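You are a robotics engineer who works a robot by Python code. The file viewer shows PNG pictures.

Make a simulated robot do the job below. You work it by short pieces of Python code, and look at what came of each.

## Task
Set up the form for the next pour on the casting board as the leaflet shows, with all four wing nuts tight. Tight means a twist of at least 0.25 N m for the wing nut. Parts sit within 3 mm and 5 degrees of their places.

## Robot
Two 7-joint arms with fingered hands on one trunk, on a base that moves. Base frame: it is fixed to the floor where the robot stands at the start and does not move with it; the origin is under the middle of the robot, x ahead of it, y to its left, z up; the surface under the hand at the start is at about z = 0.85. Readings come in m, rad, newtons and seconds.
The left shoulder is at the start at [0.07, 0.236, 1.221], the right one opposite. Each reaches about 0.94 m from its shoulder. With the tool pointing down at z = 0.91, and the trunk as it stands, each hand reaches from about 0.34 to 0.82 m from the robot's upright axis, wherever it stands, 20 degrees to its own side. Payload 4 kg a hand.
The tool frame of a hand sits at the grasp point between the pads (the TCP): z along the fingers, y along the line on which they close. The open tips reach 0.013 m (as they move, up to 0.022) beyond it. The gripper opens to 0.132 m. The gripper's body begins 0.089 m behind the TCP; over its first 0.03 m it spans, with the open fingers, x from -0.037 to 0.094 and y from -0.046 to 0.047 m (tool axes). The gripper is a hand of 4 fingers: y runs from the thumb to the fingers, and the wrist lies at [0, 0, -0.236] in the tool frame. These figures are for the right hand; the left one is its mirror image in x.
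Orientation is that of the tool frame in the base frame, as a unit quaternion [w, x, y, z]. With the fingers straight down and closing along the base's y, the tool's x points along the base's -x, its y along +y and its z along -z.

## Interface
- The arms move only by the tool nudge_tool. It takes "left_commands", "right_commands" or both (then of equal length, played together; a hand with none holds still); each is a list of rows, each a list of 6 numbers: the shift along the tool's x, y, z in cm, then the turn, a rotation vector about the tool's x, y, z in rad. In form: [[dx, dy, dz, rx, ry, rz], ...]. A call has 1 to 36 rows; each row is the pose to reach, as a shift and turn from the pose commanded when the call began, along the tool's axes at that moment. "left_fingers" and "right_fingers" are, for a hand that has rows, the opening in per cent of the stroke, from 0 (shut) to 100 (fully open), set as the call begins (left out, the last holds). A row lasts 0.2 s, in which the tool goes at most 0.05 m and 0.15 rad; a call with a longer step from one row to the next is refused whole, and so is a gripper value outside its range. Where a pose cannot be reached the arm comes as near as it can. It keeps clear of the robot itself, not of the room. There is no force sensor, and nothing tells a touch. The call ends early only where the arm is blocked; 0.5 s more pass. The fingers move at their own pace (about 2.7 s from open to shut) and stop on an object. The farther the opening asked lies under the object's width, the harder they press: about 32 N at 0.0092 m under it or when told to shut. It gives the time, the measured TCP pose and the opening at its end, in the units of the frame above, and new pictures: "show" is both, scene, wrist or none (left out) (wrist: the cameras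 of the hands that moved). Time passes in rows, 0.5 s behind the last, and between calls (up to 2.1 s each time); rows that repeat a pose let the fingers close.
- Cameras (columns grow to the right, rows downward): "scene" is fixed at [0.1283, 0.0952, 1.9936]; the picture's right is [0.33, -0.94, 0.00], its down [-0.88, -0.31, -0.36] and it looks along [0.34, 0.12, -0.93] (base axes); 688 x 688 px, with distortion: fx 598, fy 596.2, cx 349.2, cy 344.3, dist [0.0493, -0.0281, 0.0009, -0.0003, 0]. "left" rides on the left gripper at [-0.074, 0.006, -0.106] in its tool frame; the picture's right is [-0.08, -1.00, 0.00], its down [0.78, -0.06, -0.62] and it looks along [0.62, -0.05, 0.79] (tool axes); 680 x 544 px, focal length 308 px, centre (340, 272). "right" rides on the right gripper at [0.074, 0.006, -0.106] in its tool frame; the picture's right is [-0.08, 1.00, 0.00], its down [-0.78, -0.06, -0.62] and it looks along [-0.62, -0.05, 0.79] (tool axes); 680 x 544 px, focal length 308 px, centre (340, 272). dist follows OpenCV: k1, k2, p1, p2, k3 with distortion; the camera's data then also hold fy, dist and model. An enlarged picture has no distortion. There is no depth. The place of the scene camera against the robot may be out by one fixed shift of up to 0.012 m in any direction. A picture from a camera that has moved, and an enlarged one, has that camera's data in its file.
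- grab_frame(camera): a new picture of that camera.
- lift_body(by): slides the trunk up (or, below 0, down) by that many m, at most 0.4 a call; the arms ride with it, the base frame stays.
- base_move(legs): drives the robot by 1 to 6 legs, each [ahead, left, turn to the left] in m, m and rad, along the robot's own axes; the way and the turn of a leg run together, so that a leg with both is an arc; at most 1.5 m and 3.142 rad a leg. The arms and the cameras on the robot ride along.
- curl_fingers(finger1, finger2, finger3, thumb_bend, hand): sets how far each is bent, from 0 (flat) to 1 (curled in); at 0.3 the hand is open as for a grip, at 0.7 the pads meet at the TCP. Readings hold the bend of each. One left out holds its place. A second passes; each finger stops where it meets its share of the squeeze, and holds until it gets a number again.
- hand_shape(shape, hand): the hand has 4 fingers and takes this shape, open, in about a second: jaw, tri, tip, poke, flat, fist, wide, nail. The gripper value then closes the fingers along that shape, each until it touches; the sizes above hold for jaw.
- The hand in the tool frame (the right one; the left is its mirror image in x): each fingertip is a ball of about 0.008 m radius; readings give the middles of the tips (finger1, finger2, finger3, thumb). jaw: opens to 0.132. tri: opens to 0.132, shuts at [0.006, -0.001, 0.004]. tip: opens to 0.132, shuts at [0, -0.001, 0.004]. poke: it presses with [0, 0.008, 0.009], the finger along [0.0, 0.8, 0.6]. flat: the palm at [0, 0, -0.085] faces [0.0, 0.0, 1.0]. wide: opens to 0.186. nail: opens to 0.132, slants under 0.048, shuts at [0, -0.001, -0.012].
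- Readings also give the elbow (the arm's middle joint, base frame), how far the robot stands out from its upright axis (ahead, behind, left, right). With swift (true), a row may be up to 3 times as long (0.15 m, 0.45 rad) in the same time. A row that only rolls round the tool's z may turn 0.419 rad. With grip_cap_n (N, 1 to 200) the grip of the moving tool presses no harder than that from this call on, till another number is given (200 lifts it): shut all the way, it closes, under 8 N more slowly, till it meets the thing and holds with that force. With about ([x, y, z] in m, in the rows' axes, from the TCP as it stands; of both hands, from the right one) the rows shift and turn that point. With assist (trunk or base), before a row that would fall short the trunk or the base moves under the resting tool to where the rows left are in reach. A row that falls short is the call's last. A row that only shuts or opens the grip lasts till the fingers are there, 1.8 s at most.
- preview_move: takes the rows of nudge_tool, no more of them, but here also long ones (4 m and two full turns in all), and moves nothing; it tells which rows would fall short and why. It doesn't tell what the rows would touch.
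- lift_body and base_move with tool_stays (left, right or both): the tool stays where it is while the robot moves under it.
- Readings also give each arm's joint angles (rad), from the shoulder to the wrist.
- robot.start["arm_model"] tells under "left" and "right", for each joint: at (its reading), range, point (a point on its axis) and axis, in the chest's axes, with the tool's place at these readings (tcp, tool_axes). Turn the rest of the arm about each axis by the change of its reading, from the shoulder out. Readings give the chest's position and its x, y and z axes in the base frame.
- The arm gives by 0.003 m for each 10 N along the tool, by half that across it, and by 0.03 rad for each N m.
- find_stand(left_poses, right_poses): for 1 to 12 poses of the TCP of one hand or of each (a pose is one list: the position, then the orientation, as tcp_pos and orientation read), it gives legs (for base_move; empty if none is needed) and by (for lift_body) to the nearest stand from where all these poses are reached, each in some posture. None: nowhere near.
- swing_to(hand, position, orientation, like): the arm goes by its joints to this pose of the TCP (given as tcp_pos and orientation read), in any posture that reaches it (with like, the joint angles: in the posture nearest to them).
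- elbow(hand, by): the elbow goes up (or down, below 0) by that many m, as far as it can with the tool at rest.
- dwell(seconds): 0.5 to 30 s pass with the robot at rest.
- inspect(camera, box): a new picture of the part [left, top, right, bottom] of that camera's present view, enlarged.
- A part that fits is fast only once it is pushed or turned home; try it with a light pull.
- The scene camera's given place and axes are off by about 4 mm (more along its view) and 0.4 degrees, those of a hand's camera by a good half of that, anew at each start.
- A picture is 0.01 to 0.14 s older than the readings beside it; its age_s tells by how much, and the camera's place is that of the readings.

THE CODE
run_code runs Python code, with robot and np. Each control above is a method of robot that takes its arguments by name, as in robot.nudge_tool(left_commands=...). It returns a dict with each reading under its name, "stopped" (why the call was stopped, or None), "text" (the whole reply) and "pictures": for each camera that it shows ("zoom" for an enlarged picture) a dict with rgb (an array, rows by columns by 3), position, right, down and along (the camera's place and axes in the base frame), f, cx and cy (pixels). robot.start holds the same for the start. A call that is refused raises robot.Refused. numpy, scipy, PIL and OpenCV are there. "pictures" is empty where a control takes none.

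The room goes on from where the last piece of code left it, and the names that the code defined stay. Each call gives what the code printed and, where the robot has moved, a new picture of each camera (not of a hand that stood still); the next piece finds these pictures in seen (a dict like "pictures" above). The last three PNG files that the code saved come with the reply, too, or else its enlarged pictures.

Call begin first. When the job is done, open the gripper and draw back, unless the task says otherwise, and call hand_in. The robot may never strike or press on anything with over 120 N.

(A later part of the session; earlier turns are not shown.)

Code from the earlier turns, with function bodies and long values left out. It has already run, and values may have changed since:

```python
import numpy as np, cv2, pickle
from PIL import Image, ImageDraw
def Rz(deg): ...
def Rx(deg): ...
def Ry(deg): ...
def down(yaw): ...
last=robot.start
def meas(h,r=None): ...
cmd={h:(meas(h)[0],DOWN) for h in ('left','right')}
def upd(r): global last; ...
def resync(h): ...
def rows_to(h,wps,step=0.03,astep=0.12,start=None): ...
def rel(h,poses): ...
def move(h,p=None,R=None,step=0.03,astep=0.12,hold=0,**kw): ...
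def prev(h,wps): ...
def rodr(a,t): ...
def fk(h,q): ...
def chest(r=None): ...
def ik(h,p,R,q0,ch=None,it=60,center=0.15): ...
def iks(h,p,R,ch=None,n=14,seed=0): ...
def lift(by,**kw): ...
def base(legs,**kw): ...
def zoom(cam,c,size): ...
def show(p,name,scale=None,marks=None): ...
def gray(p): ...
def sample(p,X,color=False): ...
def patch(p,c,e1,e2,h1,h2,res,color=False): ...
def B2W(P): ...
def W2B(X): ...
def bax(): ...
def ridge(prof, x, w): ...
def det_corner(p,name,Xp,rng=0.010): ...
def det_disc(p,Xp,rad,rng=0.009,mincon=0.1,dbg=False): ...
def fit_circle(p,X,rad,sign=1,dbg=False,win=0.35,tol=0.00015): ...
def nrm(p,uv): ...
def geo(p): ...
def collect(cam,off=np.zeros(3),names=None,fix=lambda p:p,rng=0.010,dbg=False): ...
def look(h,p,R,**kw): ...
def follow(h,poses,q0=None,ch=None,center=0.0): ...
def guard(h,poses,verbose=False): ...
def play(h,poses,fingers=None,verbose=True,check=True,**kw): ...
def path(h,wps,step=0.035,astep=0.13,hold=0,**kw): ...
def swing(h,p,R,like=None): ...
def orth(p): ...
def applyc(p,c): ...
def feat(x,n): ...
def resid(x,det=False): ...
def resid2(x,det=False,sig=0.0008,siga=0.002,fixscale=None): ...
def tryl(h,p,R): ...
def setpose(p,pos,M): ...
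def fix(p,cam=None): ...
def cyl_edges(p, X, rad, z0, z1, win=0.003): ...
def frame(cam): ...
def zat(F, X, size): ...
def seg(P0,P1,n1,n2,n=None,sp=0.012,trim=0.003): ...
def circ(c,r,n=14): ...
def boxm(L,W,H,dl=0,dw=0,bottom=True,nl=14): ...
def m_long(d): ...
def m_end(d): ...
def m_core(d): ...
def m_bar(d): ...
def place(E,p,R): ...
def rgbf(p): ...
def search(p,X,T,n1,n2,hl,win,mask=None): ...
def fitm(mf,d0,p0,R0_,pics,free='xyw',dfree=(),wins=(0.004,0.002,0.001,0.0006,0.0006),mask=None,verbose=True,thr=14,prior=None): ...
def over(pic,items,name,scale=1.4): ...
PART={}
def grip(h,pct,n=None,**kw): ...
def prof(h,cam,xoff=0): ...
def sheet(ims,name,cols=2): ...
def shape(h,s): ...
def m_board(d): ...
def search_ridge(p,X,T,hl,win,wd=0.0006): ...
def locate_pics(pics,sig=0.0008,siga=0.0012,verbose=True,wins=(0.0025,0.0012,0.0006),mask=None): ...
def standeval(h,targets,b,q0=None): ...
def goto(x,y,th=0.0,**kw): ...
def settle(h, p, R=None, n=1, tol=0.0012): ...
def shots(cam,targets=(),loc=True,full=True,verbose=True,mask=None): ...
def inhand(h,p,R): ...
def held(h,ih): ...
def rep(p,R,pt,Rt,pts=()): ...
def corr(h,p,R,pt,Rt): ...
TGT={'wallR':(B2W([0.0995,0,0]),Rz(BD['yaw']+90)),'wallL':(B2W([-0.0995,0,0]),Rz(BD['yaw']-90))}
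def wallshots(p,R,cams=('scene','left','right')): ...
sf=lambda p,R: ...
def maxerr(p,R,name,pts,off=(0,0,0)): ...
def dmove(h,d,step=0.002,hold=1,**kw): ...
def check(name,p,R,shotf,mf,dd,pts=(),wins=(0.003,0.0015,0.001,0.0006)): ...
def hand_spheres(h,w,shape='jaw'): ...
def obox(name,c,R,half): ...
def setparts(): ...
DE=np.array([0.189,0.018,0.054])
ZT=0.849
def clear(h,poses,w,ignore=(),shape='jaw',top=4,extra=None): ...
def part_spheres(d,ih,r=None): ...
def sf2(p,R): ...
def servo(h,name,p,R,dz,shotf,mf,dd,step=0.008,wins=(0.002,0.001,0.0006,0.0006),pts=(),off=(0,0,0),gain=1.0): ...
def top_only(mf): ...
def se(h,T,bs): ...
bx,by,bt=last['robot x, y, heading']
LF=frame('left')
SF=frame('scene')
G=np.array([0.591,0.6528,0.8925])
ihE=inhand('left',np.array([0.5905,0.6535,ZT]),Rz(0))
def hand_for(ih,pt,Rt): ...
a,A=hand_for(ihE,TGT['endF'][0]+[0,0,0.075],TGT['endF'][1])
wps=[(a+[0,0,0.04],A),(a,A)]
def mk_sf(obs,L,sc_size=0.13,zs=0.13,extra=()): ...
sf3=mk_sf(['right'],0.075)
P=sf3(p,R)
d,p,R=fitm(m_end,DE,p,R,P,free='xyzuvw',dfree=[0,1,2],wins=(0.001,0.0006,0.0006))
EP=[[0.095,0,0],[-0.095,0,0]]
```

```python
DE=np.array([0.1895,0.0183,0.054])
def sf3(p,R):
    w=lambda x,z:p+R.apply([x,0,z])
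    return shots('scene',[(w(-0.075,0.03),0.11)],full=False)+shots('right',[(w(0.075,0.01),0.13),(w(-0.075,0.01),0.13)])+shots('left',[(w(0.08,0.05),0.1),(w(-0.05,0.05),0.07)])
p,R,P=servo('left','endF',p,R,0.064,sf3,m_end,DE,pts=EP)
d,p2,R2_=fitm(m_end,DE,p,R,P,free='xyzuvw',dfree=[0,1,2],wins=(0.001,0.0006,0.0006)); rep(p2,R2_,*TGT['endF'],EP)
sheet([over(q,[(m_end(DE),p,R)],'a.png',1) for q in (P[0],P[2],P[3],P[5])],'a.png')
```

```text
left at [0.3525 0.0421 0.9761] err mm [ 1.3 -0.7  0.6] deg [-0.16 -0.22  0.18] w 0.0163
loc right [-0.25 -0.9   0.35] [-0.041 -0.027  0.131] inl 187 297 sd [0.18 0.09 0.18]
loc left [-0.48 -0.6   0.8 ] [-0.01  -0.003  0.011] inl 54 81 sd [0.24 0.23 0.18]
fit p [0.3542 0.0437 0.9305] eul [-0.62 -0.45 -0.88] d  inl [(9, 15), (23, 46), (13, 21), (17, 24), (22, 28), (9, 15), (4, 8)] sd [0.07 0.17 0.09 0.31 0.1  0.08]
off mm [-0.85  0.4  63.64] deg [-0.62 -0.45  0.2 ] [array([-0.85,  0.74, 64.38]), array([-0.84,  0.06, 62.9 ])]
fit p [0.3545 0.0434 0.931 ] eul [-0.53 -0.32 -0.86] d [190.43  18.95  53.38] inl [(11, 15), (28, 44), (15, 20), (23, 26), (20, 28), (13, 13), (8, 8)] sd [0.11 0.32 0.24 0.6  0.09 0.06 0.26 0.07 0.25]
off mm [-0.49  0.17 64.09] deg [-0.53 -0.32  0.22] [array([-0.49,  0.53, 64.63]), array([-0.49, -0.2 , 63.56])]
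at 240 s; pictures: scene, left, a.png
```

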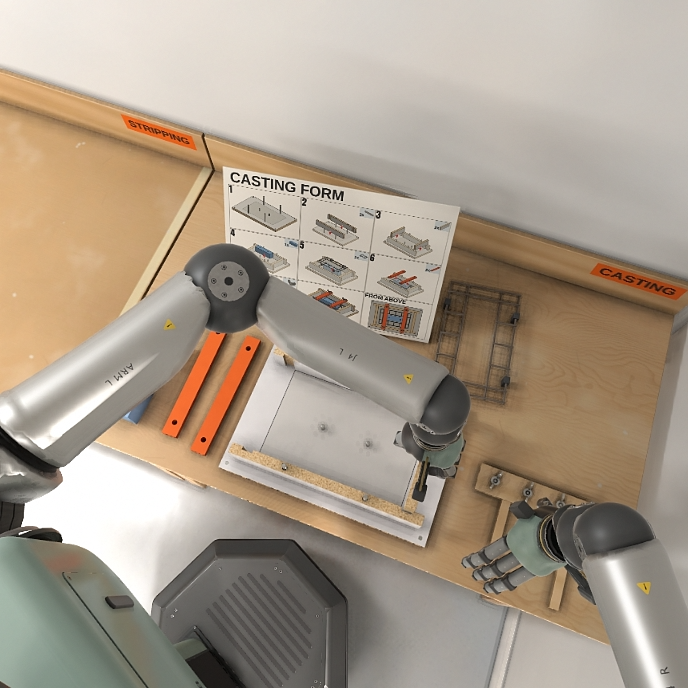

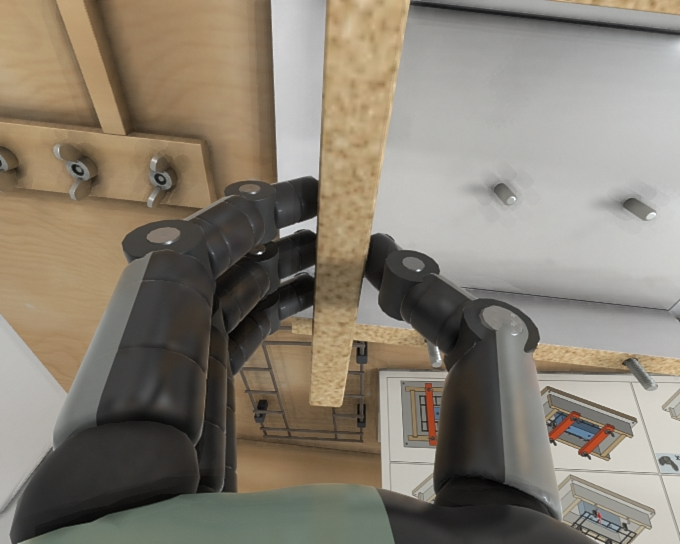

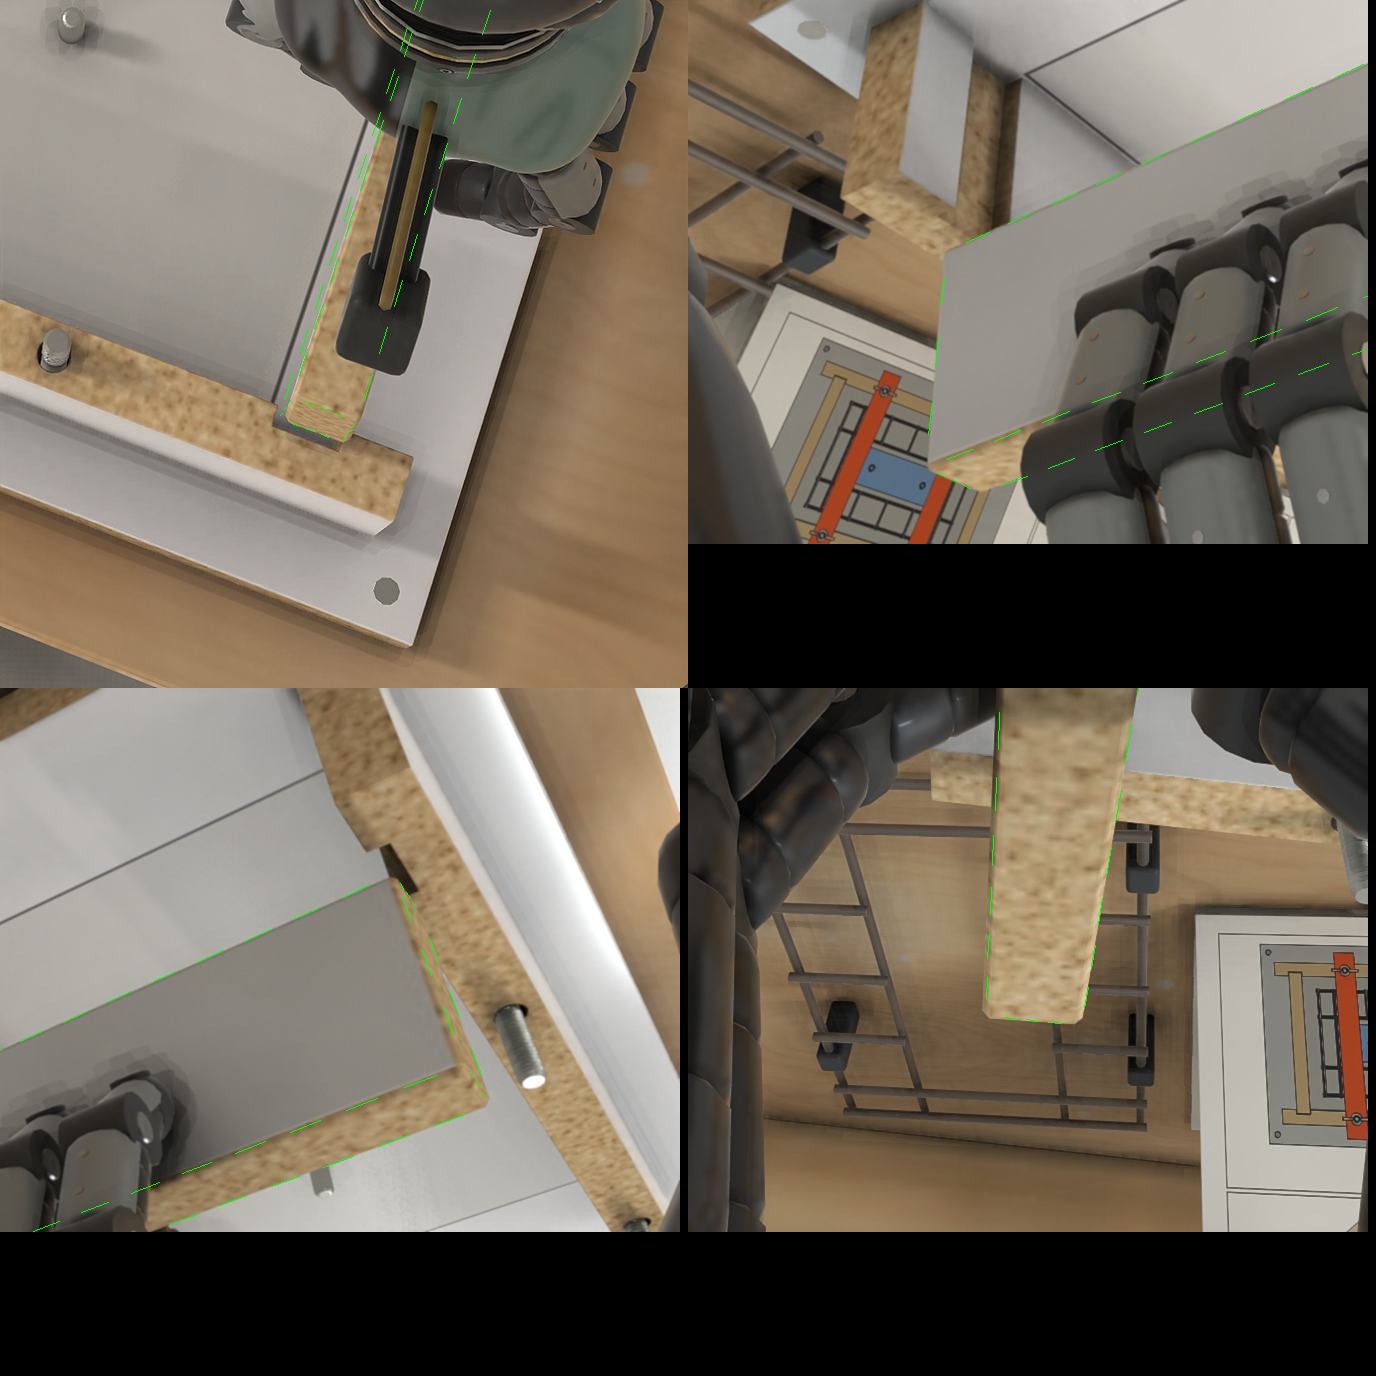

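```python
DE=np.array([0.1904,0.0187,0.0535])
p,R=p2,R2_
for i in range(3):
    p,R,P=servo('left','endF',p,R,0.0575,sf3,m_end,DE,pts=EP,gain=0.7)
    if maxerr(p,R,'endF',EP)<0.0006: break
dmove('left',[0,0,-0.010],step=0.0015)
p,R,P=check('endF',p+[0,0,-0.009],R,sf3,m_end,DE,EP)
sheet([over(q,[(m_end(DE),p,R)],'a.png',1) for q in (P[0],P[2],P[3],P[5])],'a.png')
```

```text
left at [0.3546 0.0419 0.9678] err mm [ 2.9 -0.5 -1.1] deg [ 0.04 -0.34 -0.24] w 0.0163
loc right [ 0.29 -0.75  0.93] [0.057 0.036 0.001] inl 192 303 sd [0.19 0.11 0.19]
loc left [ 0.57 -1.4   0.49] [-0.048 -0.027 -0.026] inl 63 81 sd [0.24 0.22 0.18]
fit p [0.356  0.044  0.9232] eul [-0.01  0.   -1.21] d  inl [(14, 15), (30, 48), (19, 22), (25, 29), (19, 29), (11, 11), (8, 8)] sd [0.07 0.1  0.05 0.19 0.07 0.07]
off mm [ 0.99  0.76 56.27] deg [-0.01  0.   -0.13] [array([ 0.99,  0.55, 56.27]), array([ 0.99,  0.97, 56.27])]
left at [0.3533 0.0425 0.9687] err mm [ 2.3  0.6 -1.4] deg [ 0.04 -0.34 -0.33] w 0.0163
loc right [ 0.27 -0.73  0.98] [ 0.052  0.039 -0.   ] inl 175 299 sd [0.2  0.11 0.19]
loc left [-0.03 -0.16 -0.14] [ 0.017 -0.006 -0.022] inl 57 79 sd [0.24 0.22 0.18]
fit p [0.3551 0.0442 0.925 ] eul [-0.06 -0.04 -1.23] d  inl [(13, 13), (28, 49), (16, 22), (23, 27), (18, 28), (11, 12), (8, 8)] sd [0.06 0.11 0.06 0.2  0.08 0.07]
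off mm [ 0.08  0.97 58.06] deg [-0.06 -0.04 -0.14] [array([ 0.08,  0.73, 58.12]), array([ 0.08,  1.21, 57.99])]
left at [0.3528 0.0402 0.9686] err mm [ 1.9 -1.  -0.9] deg [-0.01 -0.36 -0.31] w 0.0163
loc right [ 0.31 -0.66  1.02] [ 0.044  0.044 -0.   ] inl 168 295 sd [0.2  0.11 0.19]
loc left [ 0.27  0.53 -0.24] [-0.009 -0.016  0.016] inl 59 83 sd [0.23 0.21 0.18]
fit p [0.355  0.0425 0.9244] eul [-0.03 -0.02 -1.22] d  inl [(6, 13), (28, 48), (19, 22), (25, 28), (18, 28), (11, 11), (8, 8)] sd [0.06 0.1  0.05 0.19 0.08 0.07]
off mm [ 0.02 -0.77 57.47] deg [-0.03 -0.02 -0.14] [array([ 0.02, -0.99, 57.51]), array([ 0.02, -0.54, 57.43])]
left at [0.3531 0.0428 0.9586] err mm [ 2.2  1.6 -0.9] deg [ 0.11 -0.37 -0.32] w 0.0158
loc right [ 0.24 -0.48  1.04] [ 0.009  0.026 -0.002] inl 183 295 sd [0.2  0.21 0.24]
loc left [-0.24  0.05 -0.84] [-0.054  0.027  0.052] inl 52 81 sd [0.23 0.21 0.17]
fit p [0.354  0.0445 0.9142] eul [ 1.09 -0.06 -1.29] d  inl [(13, 20), (19, 51), (15, 20), (25, 29), (15, 29), (8, 12), (4, 8)] sd [0.09 0.1  0.06 0.18 0.09 0.08]
off mm [-1.05  1.26 47.3 ] deg [ 1.09 -0.06 -0.2 ] [array([-1.05,  0.92, 47.4 ]), array([-1.05,  1.59, 47.2 ])]
at 244 s; pictures: scene, left, a.png
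```

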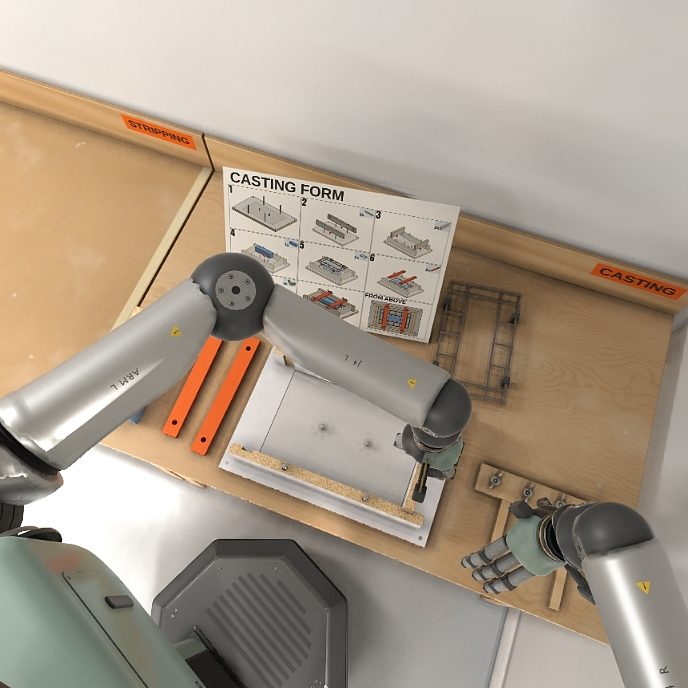

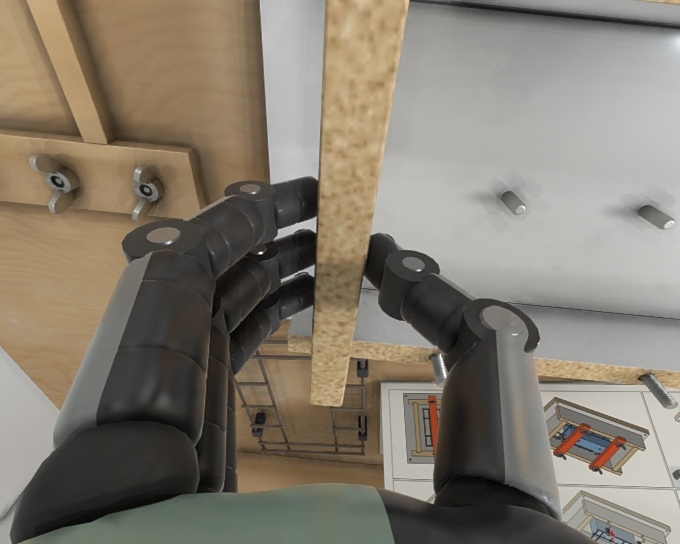

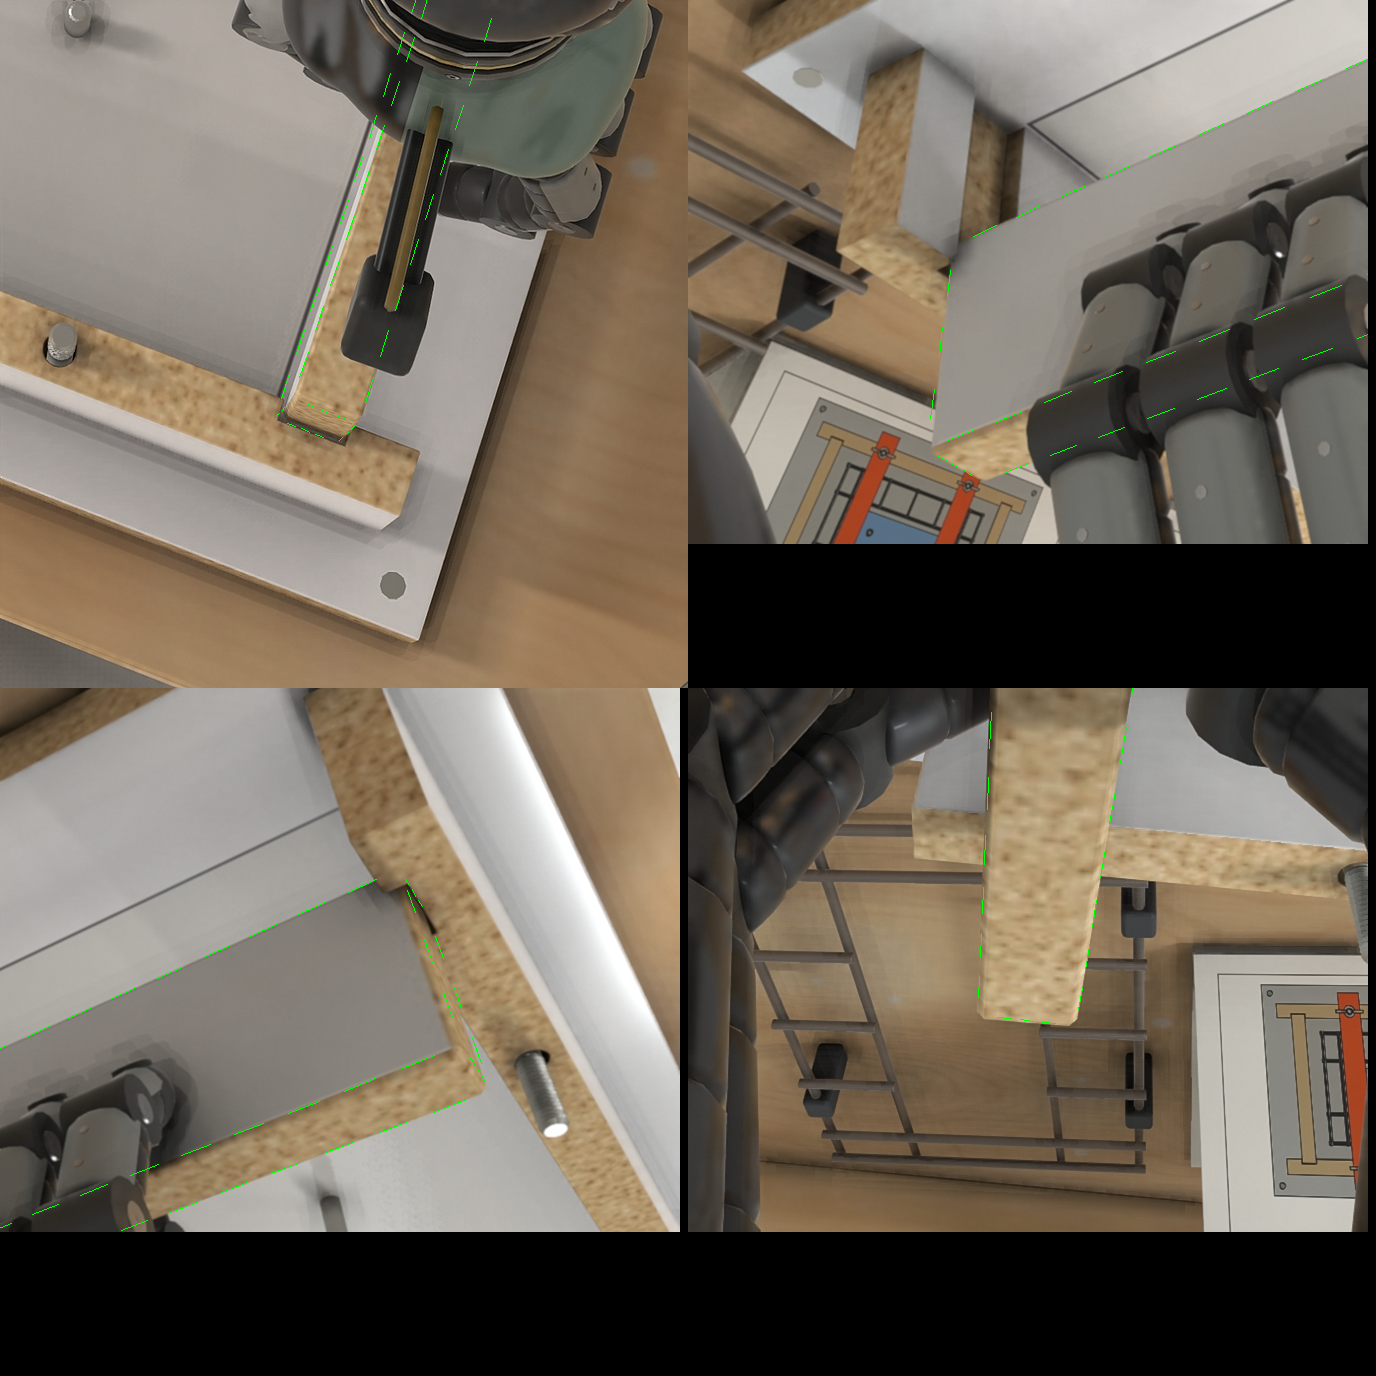

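```python
for dz in (0.015,0.015,0.014):
    dmove('left',[0,0,-dz],step=0.0025)
    z0=p[2]-dz
    p,R,P=check('endF',p+[0,0,-dz],R,sf3,m_end,DE,EP)
    if p[2]-z0>0.0025: print('lag'); break
sheet([over(q,[(m_end(DE),p,R)],'a.png',1) for q in (P[0],P[2],P[3],P[5])],'a.png')
```

```text
left at [0.3528 0.0399 0.9437] err mm [ 1.9 -1.3 -0.8] deg [ 0.22 -0.25 -0.32] w 0.0155
loc right [0.18 0.14 0.94] [-0.041  0.029 -0.017] inl 170 281 sd [0.22 0.18 0.24]
loc left [ 0.05  1.44 -0.49] [ 0.033 -0.003  0.011] inl 56 91 sd [0.23 0.26 0.18]
fit p [0.3558 0.0444 0.8986] eul [ 0.46  0.09 -1.25] d  inl [(18, 21), (22, 45), (13, 17), (20, 23), (17, 29), (9, 15), (4, 8)] sd [0.1  0.07 0.06 0.14 0.09 0.06]
off mm [ 0.79  1.17 31.72] deg [ 0.46  0.09 -0.17] [array([ 0.79,  0.89, 31.56]), array([ 0.79,  1.44, 31.87])]
left at [0.3519 0.0418 0.9292] err mm [ 1.   0.6 -0.3] deg [ 0.22 -0.25 -0.32] w 0.0155
loc right [ 0.08 -0.33  1.23] [ 0.022  0.01  -0.015] inl 138 237 sd [0.23 0.23 0.27]
loc left [-0.53 -0.2  -0.68] [-0.014  0.017 -0.   ] inl 49 76 sd [0.2  0.2  0.19]
fit p [0.3533 0.0438 0.8842] eul [ 1.12  0.03 -1.32] d  inl [(14, 18), (21, 42), (11, 13), (19, 22), (20, 29), (13, 14), (4, 8)] sd [0.27 0.08 0.07 0.16 0.12 0.08]
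off mm [-1.71  0.46 17.31] deg [ 1.12  0.03 -0.24] [array([-1.71,  0.06, 17.25]), array([-1.71,  0.85, 17.37])]
left at [0.3524 0.0407 0.9152] err mm [ 1.5 -0.5 -0.3] deg [ 0.11 -0.25 -0.43] w 0.0158
loc right [-0.04 -0.28  1.18] [ 0.024  0.005 -0.042] inl 153 242 sd [0.24 0.21 0.25]
loc left [ 1.12 -1.09 -0.1 ] [-0.028 -0.026 -0.025] inl 52 74 sd [0.2  0.19 0.19]
fit p [0.3525 0.0435 0.8706] eul [ 0.58  0.08 -1.19] d  inl [(11, 18), (12, 41), (13, 18), (22, 22), (15, 26), (11, 13), (6, 6)] sd [0.11 0.07 0.07 0.14 0.12 0.07]
off mm [-2.55  0.22  3.7 ] deg [ 0.58  0.08 -0.1 ] [array([-2.55,  0.05,  3.57]), array([-2.55,  0.39,  3.83])]
at 249 s; pictures: scene, left, a.png
```

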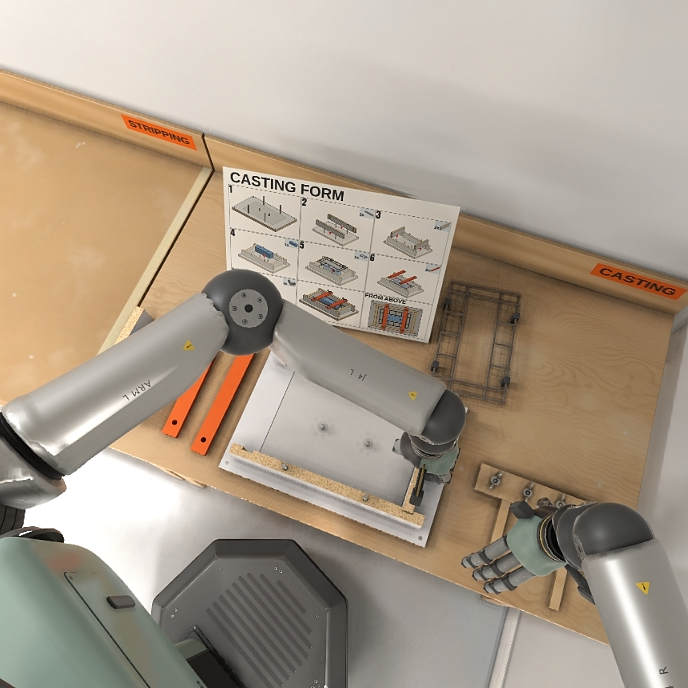

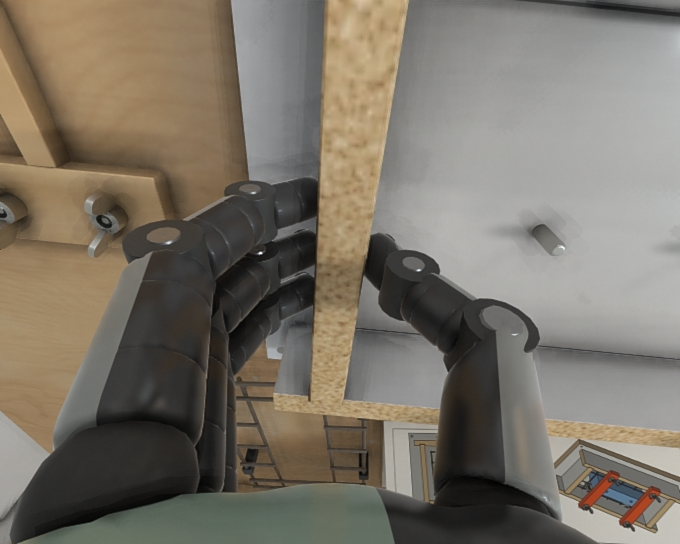

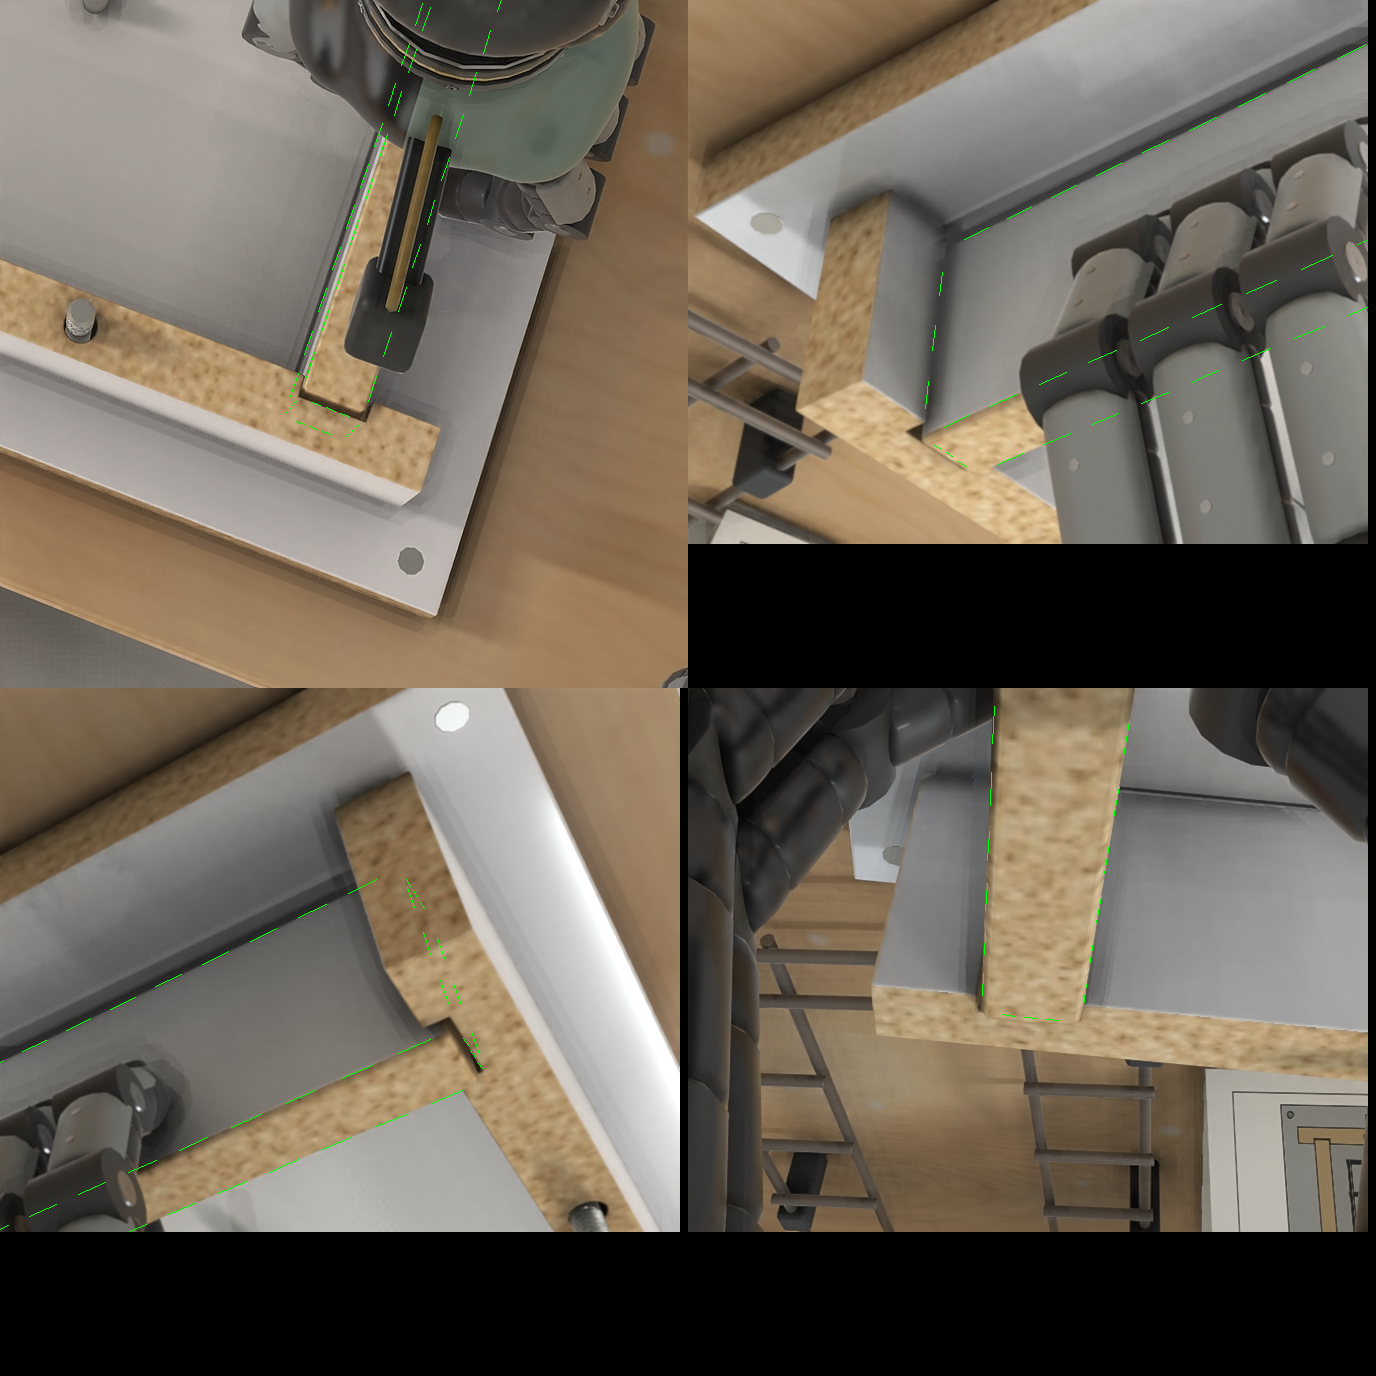

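```python
dmove('left',[0,0,-0.0052],step=0.001,hold=2)
grip('left',18,n=4); grip('left',34,n=4)
dmove('left',[0,0,0.11],step=0.015)
PART['endF']=(DE,)+TGT['endF']; setparts()
PLn=shots('left',[([0.368,-0.095,0.87],0.06),([0.367,-0.155,0.87],0.06)])
PRn=shots('right',[([0.368,-0.095,0.87],0.06),([0.367,-0.155,0.87],0.06),([0.366,-0.215,0.87],0.06),([0.365,-0.275,0.87],0.06),(B2W([0.09,-0.15,0.05]),0.06),(B2W([-0.09,-0.15,0.05]),0.06)])
sheet([Image.fromarray(q['rgb']) for q in PLn[1:3]+PRn[1:3]],'a.png'); sheet([Image.fromarray(q['rgb']) for q in PRn[3:]],'b.png')
```

```text
left at [0.3525 0.0422 0.9115] err mm [1.6 1.  1.2] deg [ 0.11 -0.25 -0.43] w 0.0159
left at [0.3525 0.041  0.9096] err mm [ 1.6 -0.2 -0.7] deg [ 0.11 -0.25 -0.43] w 0.0221
left at [0.3525 0.0409 0.9097] err mm [ 1.6 -0.3 -0.6] deg [ 0.11 -0.25 -0.43] w 0.044
left at [0.3533 0.0412 1.0206] err mm [2.4 0.  0.3] deg [ 0.11 -0.25 -0.43] w 0.044
loc left [ 0.82 -1.17  0.49] [-0.057 -0.032  0.031] inl 47 105 sd [0.29 0.29 0.25]
loc right [0.06 0.08 0.94] [ 0.044  0.011 -0.013] inl 179 299 sd [0.21 0.19 0.23]
at 256 s; pictures: scene, left, a.png, b.png
```

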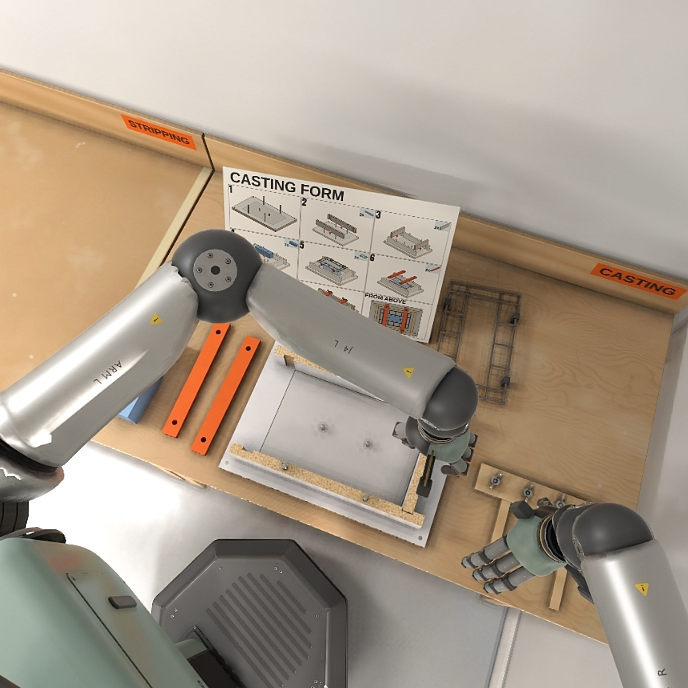

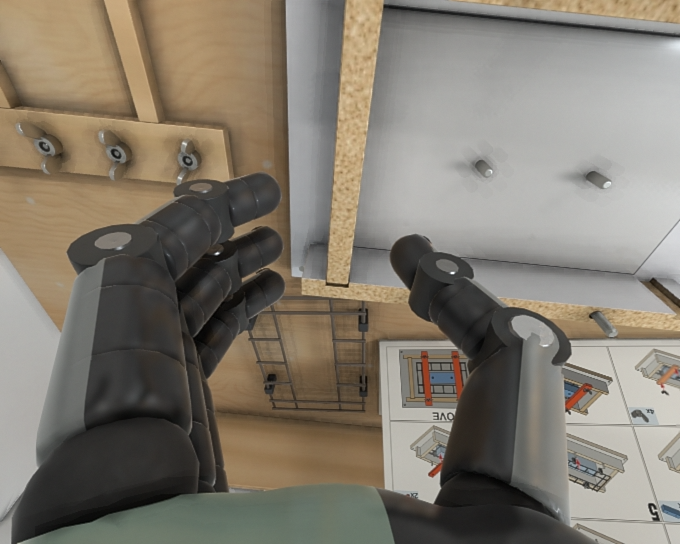

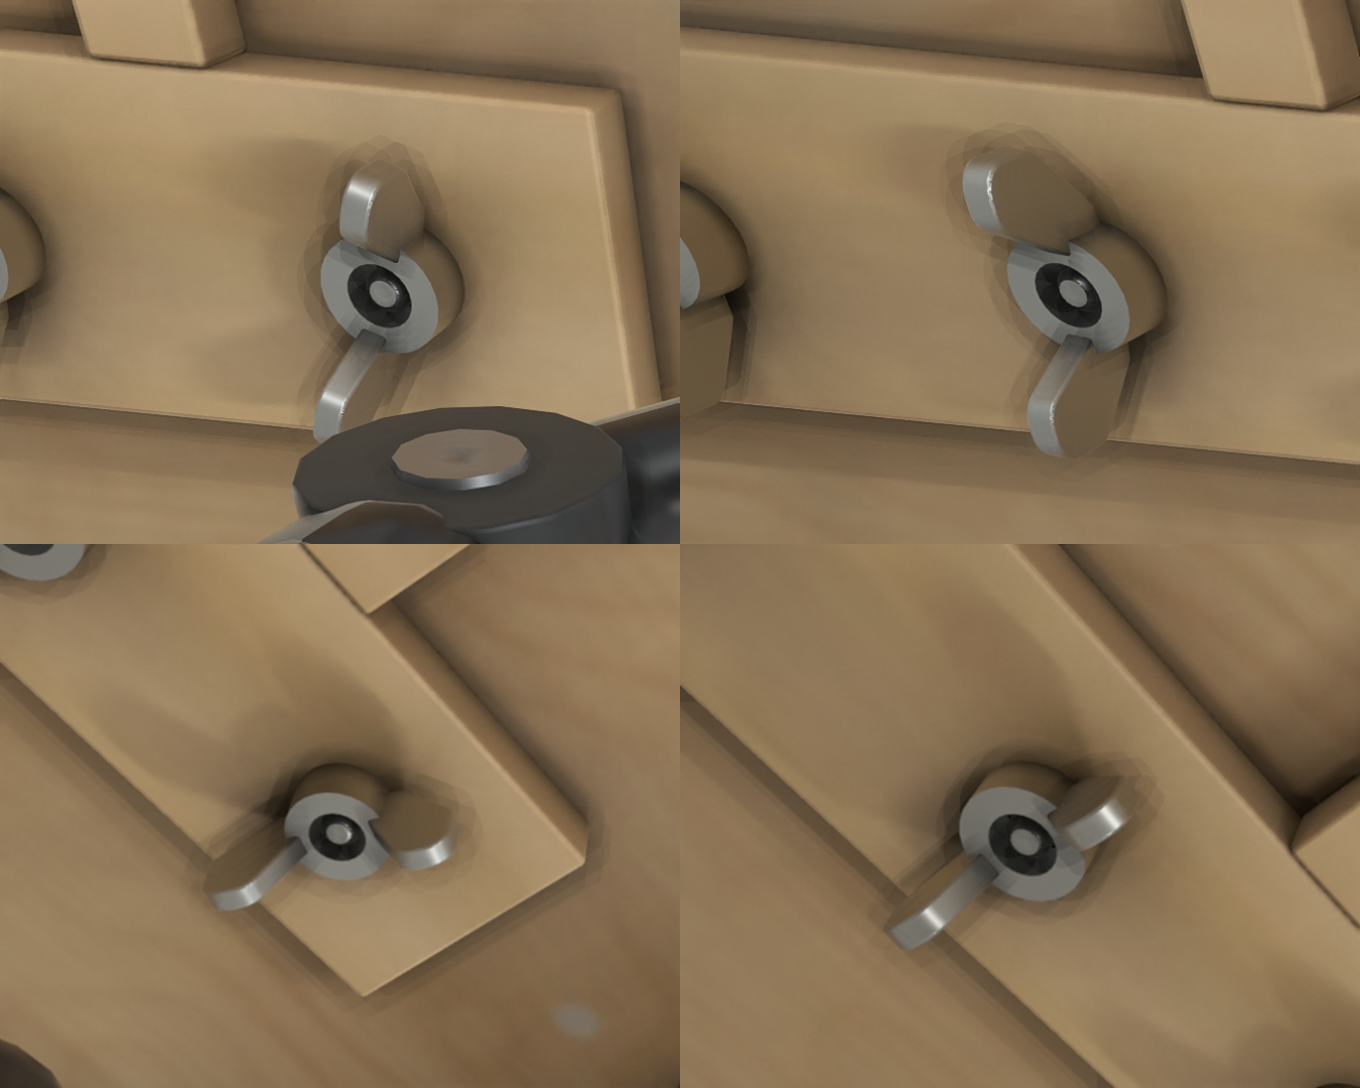

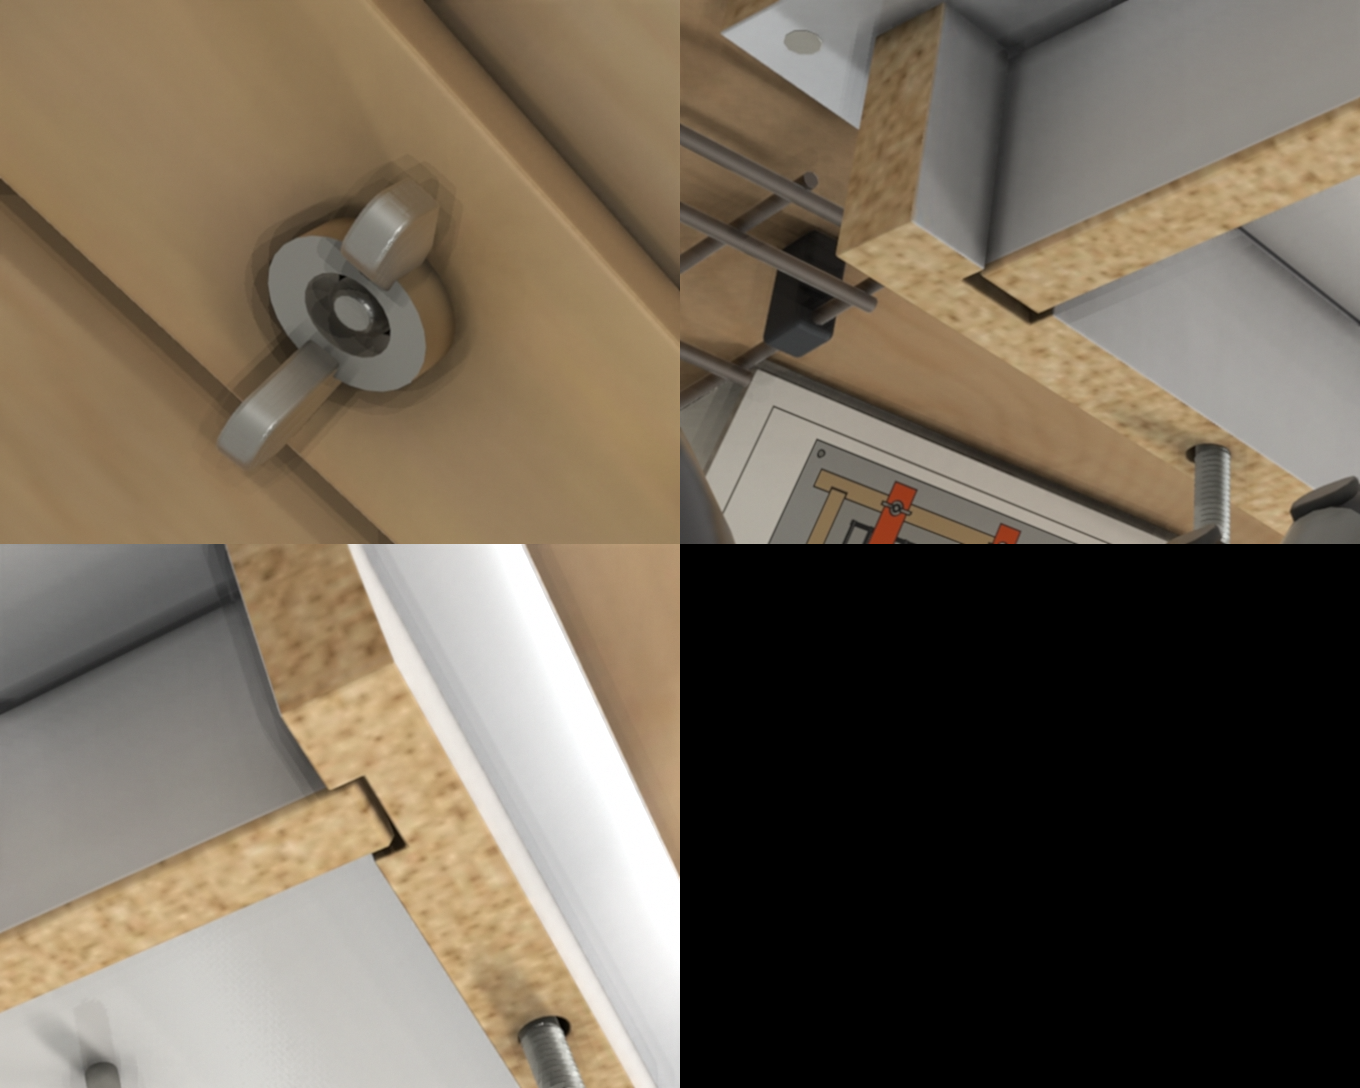

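```python
move('left',[0.40,0.33,1.08],down(120),fingers=21)
goto(-0.12,0.33,0.0)
d,p,R=PART['endN']; yw=R.as_euler('xyz',degrees=True)[2]
G=np.array([p[0]+0.002,p[1]+0.0007,0.898])
for w,dy,z in ((0.027,0.0,0.898),(0.027,0.002,0.898),(0.027,0.002,0.90),(0.026,0.0015,0.899)):
    clear('left',[(np.r_[G[0],G[1]+dy,z+k],down(yw)) for k in np.arange(0,0.05,0.003)],w,top=2)
path('left',[(G+[0,0,0.15],down(yw)),(G+[0,0.0015,0.04],down(yw))],step=0.02,hold=2)
print(last['left_joint angles'])
LF=frame('left'); P=[LF,zat(LF,[0.42,0.65,0.9],0.1),zat(LF,[0.3,0.65,0.9],0.12)]
d,p,R=fitm(m_end,DE,p,R,P,free='xyzw'); fitm(m_core,*PART['core'],P,free='xyzw')
over(LF,[(m_end(d),p,R)],'a.png');
```

```text
left at [0.4034 0.3312 1.081 ] err mm [3.4 1.2 1. ] deg [-0.17 -0.3  -0.26] w 0.0288
base [-0.1237, 0.3326, -0.006] out [0.611, 0.288, 0.55, 0.522]
elbowR [0.2176, -0.1127, 1.4418]
clear [('core', np.float64(0.4), (0.0, -30.0, -11.0)), ('endN', np.float64(4.2), (0.0, -23.0, 4.0))]
clear [('core', np.float64(2.1), (0.0, -30.0, -11.0)), ('endN', np.float64(2.2), (0.0, -23.0, 4.0))]
clear [('endN', np.float64(2.2), (0.0, -23.0, 4.0)), ('core', np.float64(3.2), (0.0, -30.0, -11.0))]
clear [('endN', np.float64(2.2), (0.0, -22.0, 4.0)), ('core', np.float64(2.5), (0.0, -30.0, -11.0))]
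left at [0.3669 0.6649 0.935 ] err mm [-1.8  0.1 -3. ] deg [-0.11  0.    0.04] w 0.0288
[1.662, 0.946, -2.124, 1.775, -1.087, -0.045, -2.365]
fit p [0.3588 0.6638 0.8427] eul [ 0.    0.   -2.21] d  inl [(19, 29), (14, 14), (15, 16)] sd [0.63 0.03 0.48 0.07]
fit p [0.3389 0.6016 0.8461] eul [ 0.    0.   -2.53] d  inl [(55, 65), (29, 30), (20, 21)] sd [0.06 0.06 0.12 0.06]
at 267 s; pictures: scene, right, left, a.png
```

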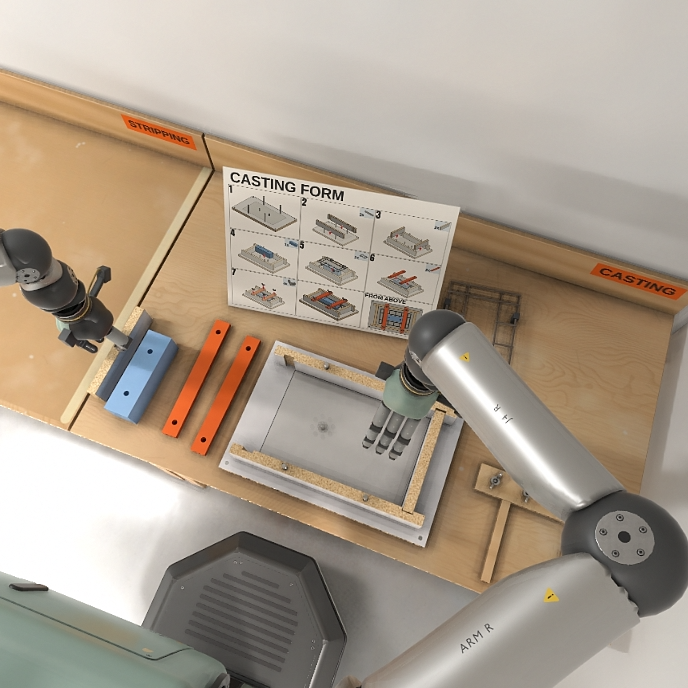

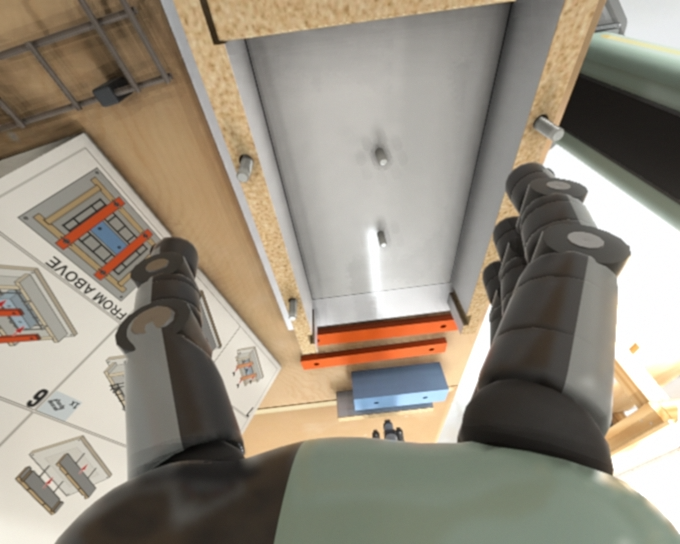

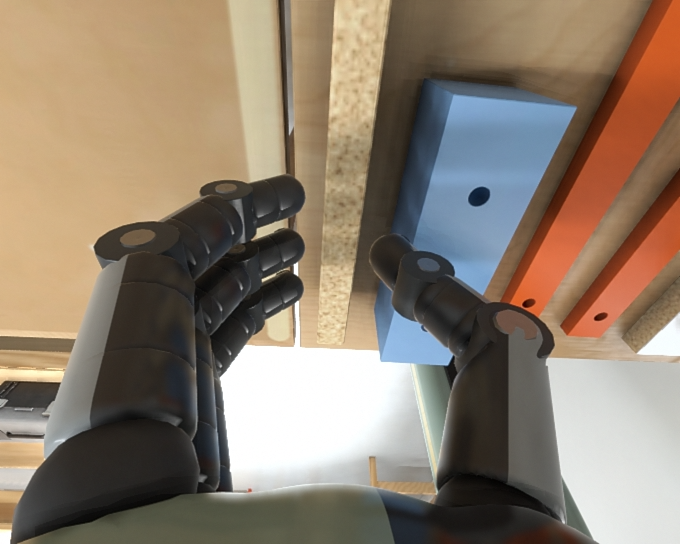

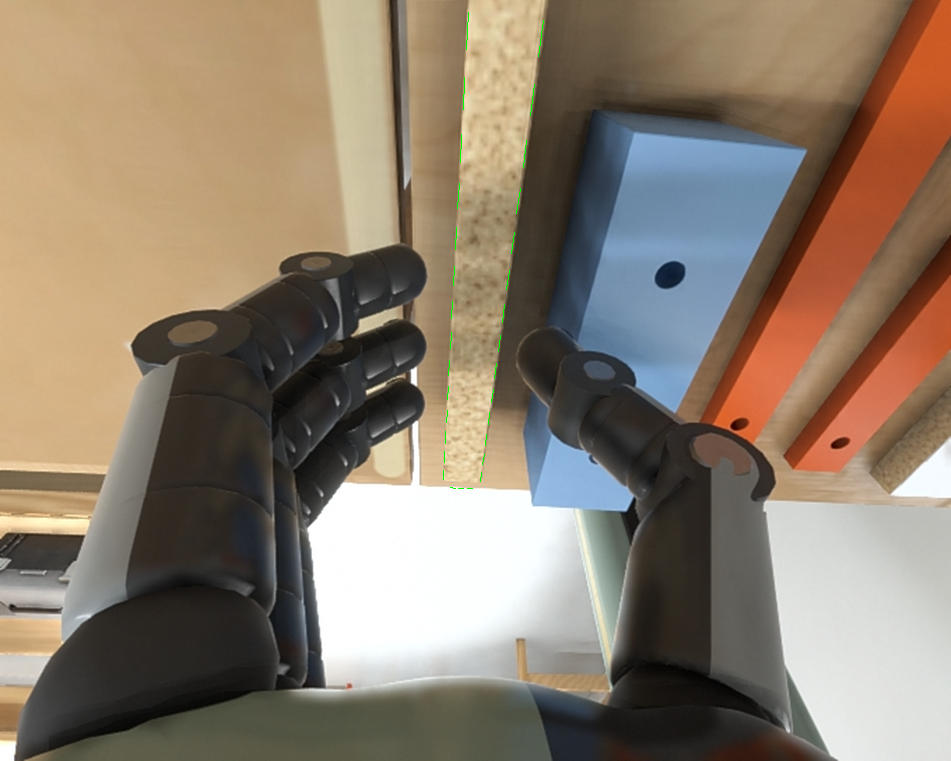

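```python
G=np.array([0.3685,cmd['left'][0][1]+0.0008,0.8985])
move('left',G,step=0.004,hold=1)
show(frame('left'),'a.png')
grip('left',16,n=3); grip('left',0,n=5); print(last['left_fingertips'])
ihE2=inhand('left',np.array([0.3667,cmd['left'][0][1]-0.0007,ZT]),PART['endN'][2])
move('left',G+[0,0,0.02],step=0.005,hold=1)
```

```text
left at [0.3692 0.666  0.8976] err mm [ 0.7  0.4 -0.9] deg [0.   0.   0.04] w 0.0288
left at [0.3692 0.6658 0.898 ] err mm [ 0.7  0.2 -0.5] deg [-0.11  0.    0.04] w 0.0195
left at [0.3691 0.666  0.8974] err mm [ 0.6  0.4 -1.1] deg [-0.11  0.    0.04] w 0.0181
[[-0.0228, 0.0151, 0.0045], [0.0001, 0.0149, 0.0048], [0.0232, 0.0165, 0.0039], [-0.0002, -0.0151, 0.002]]
left at [0.3674 0.6663 0.9169] err mm [-1.1  0.7 -1.6] deg [-0.11  0.    0.04] w 0.0181
at 273 s; pictures: scene, left, a.png
```

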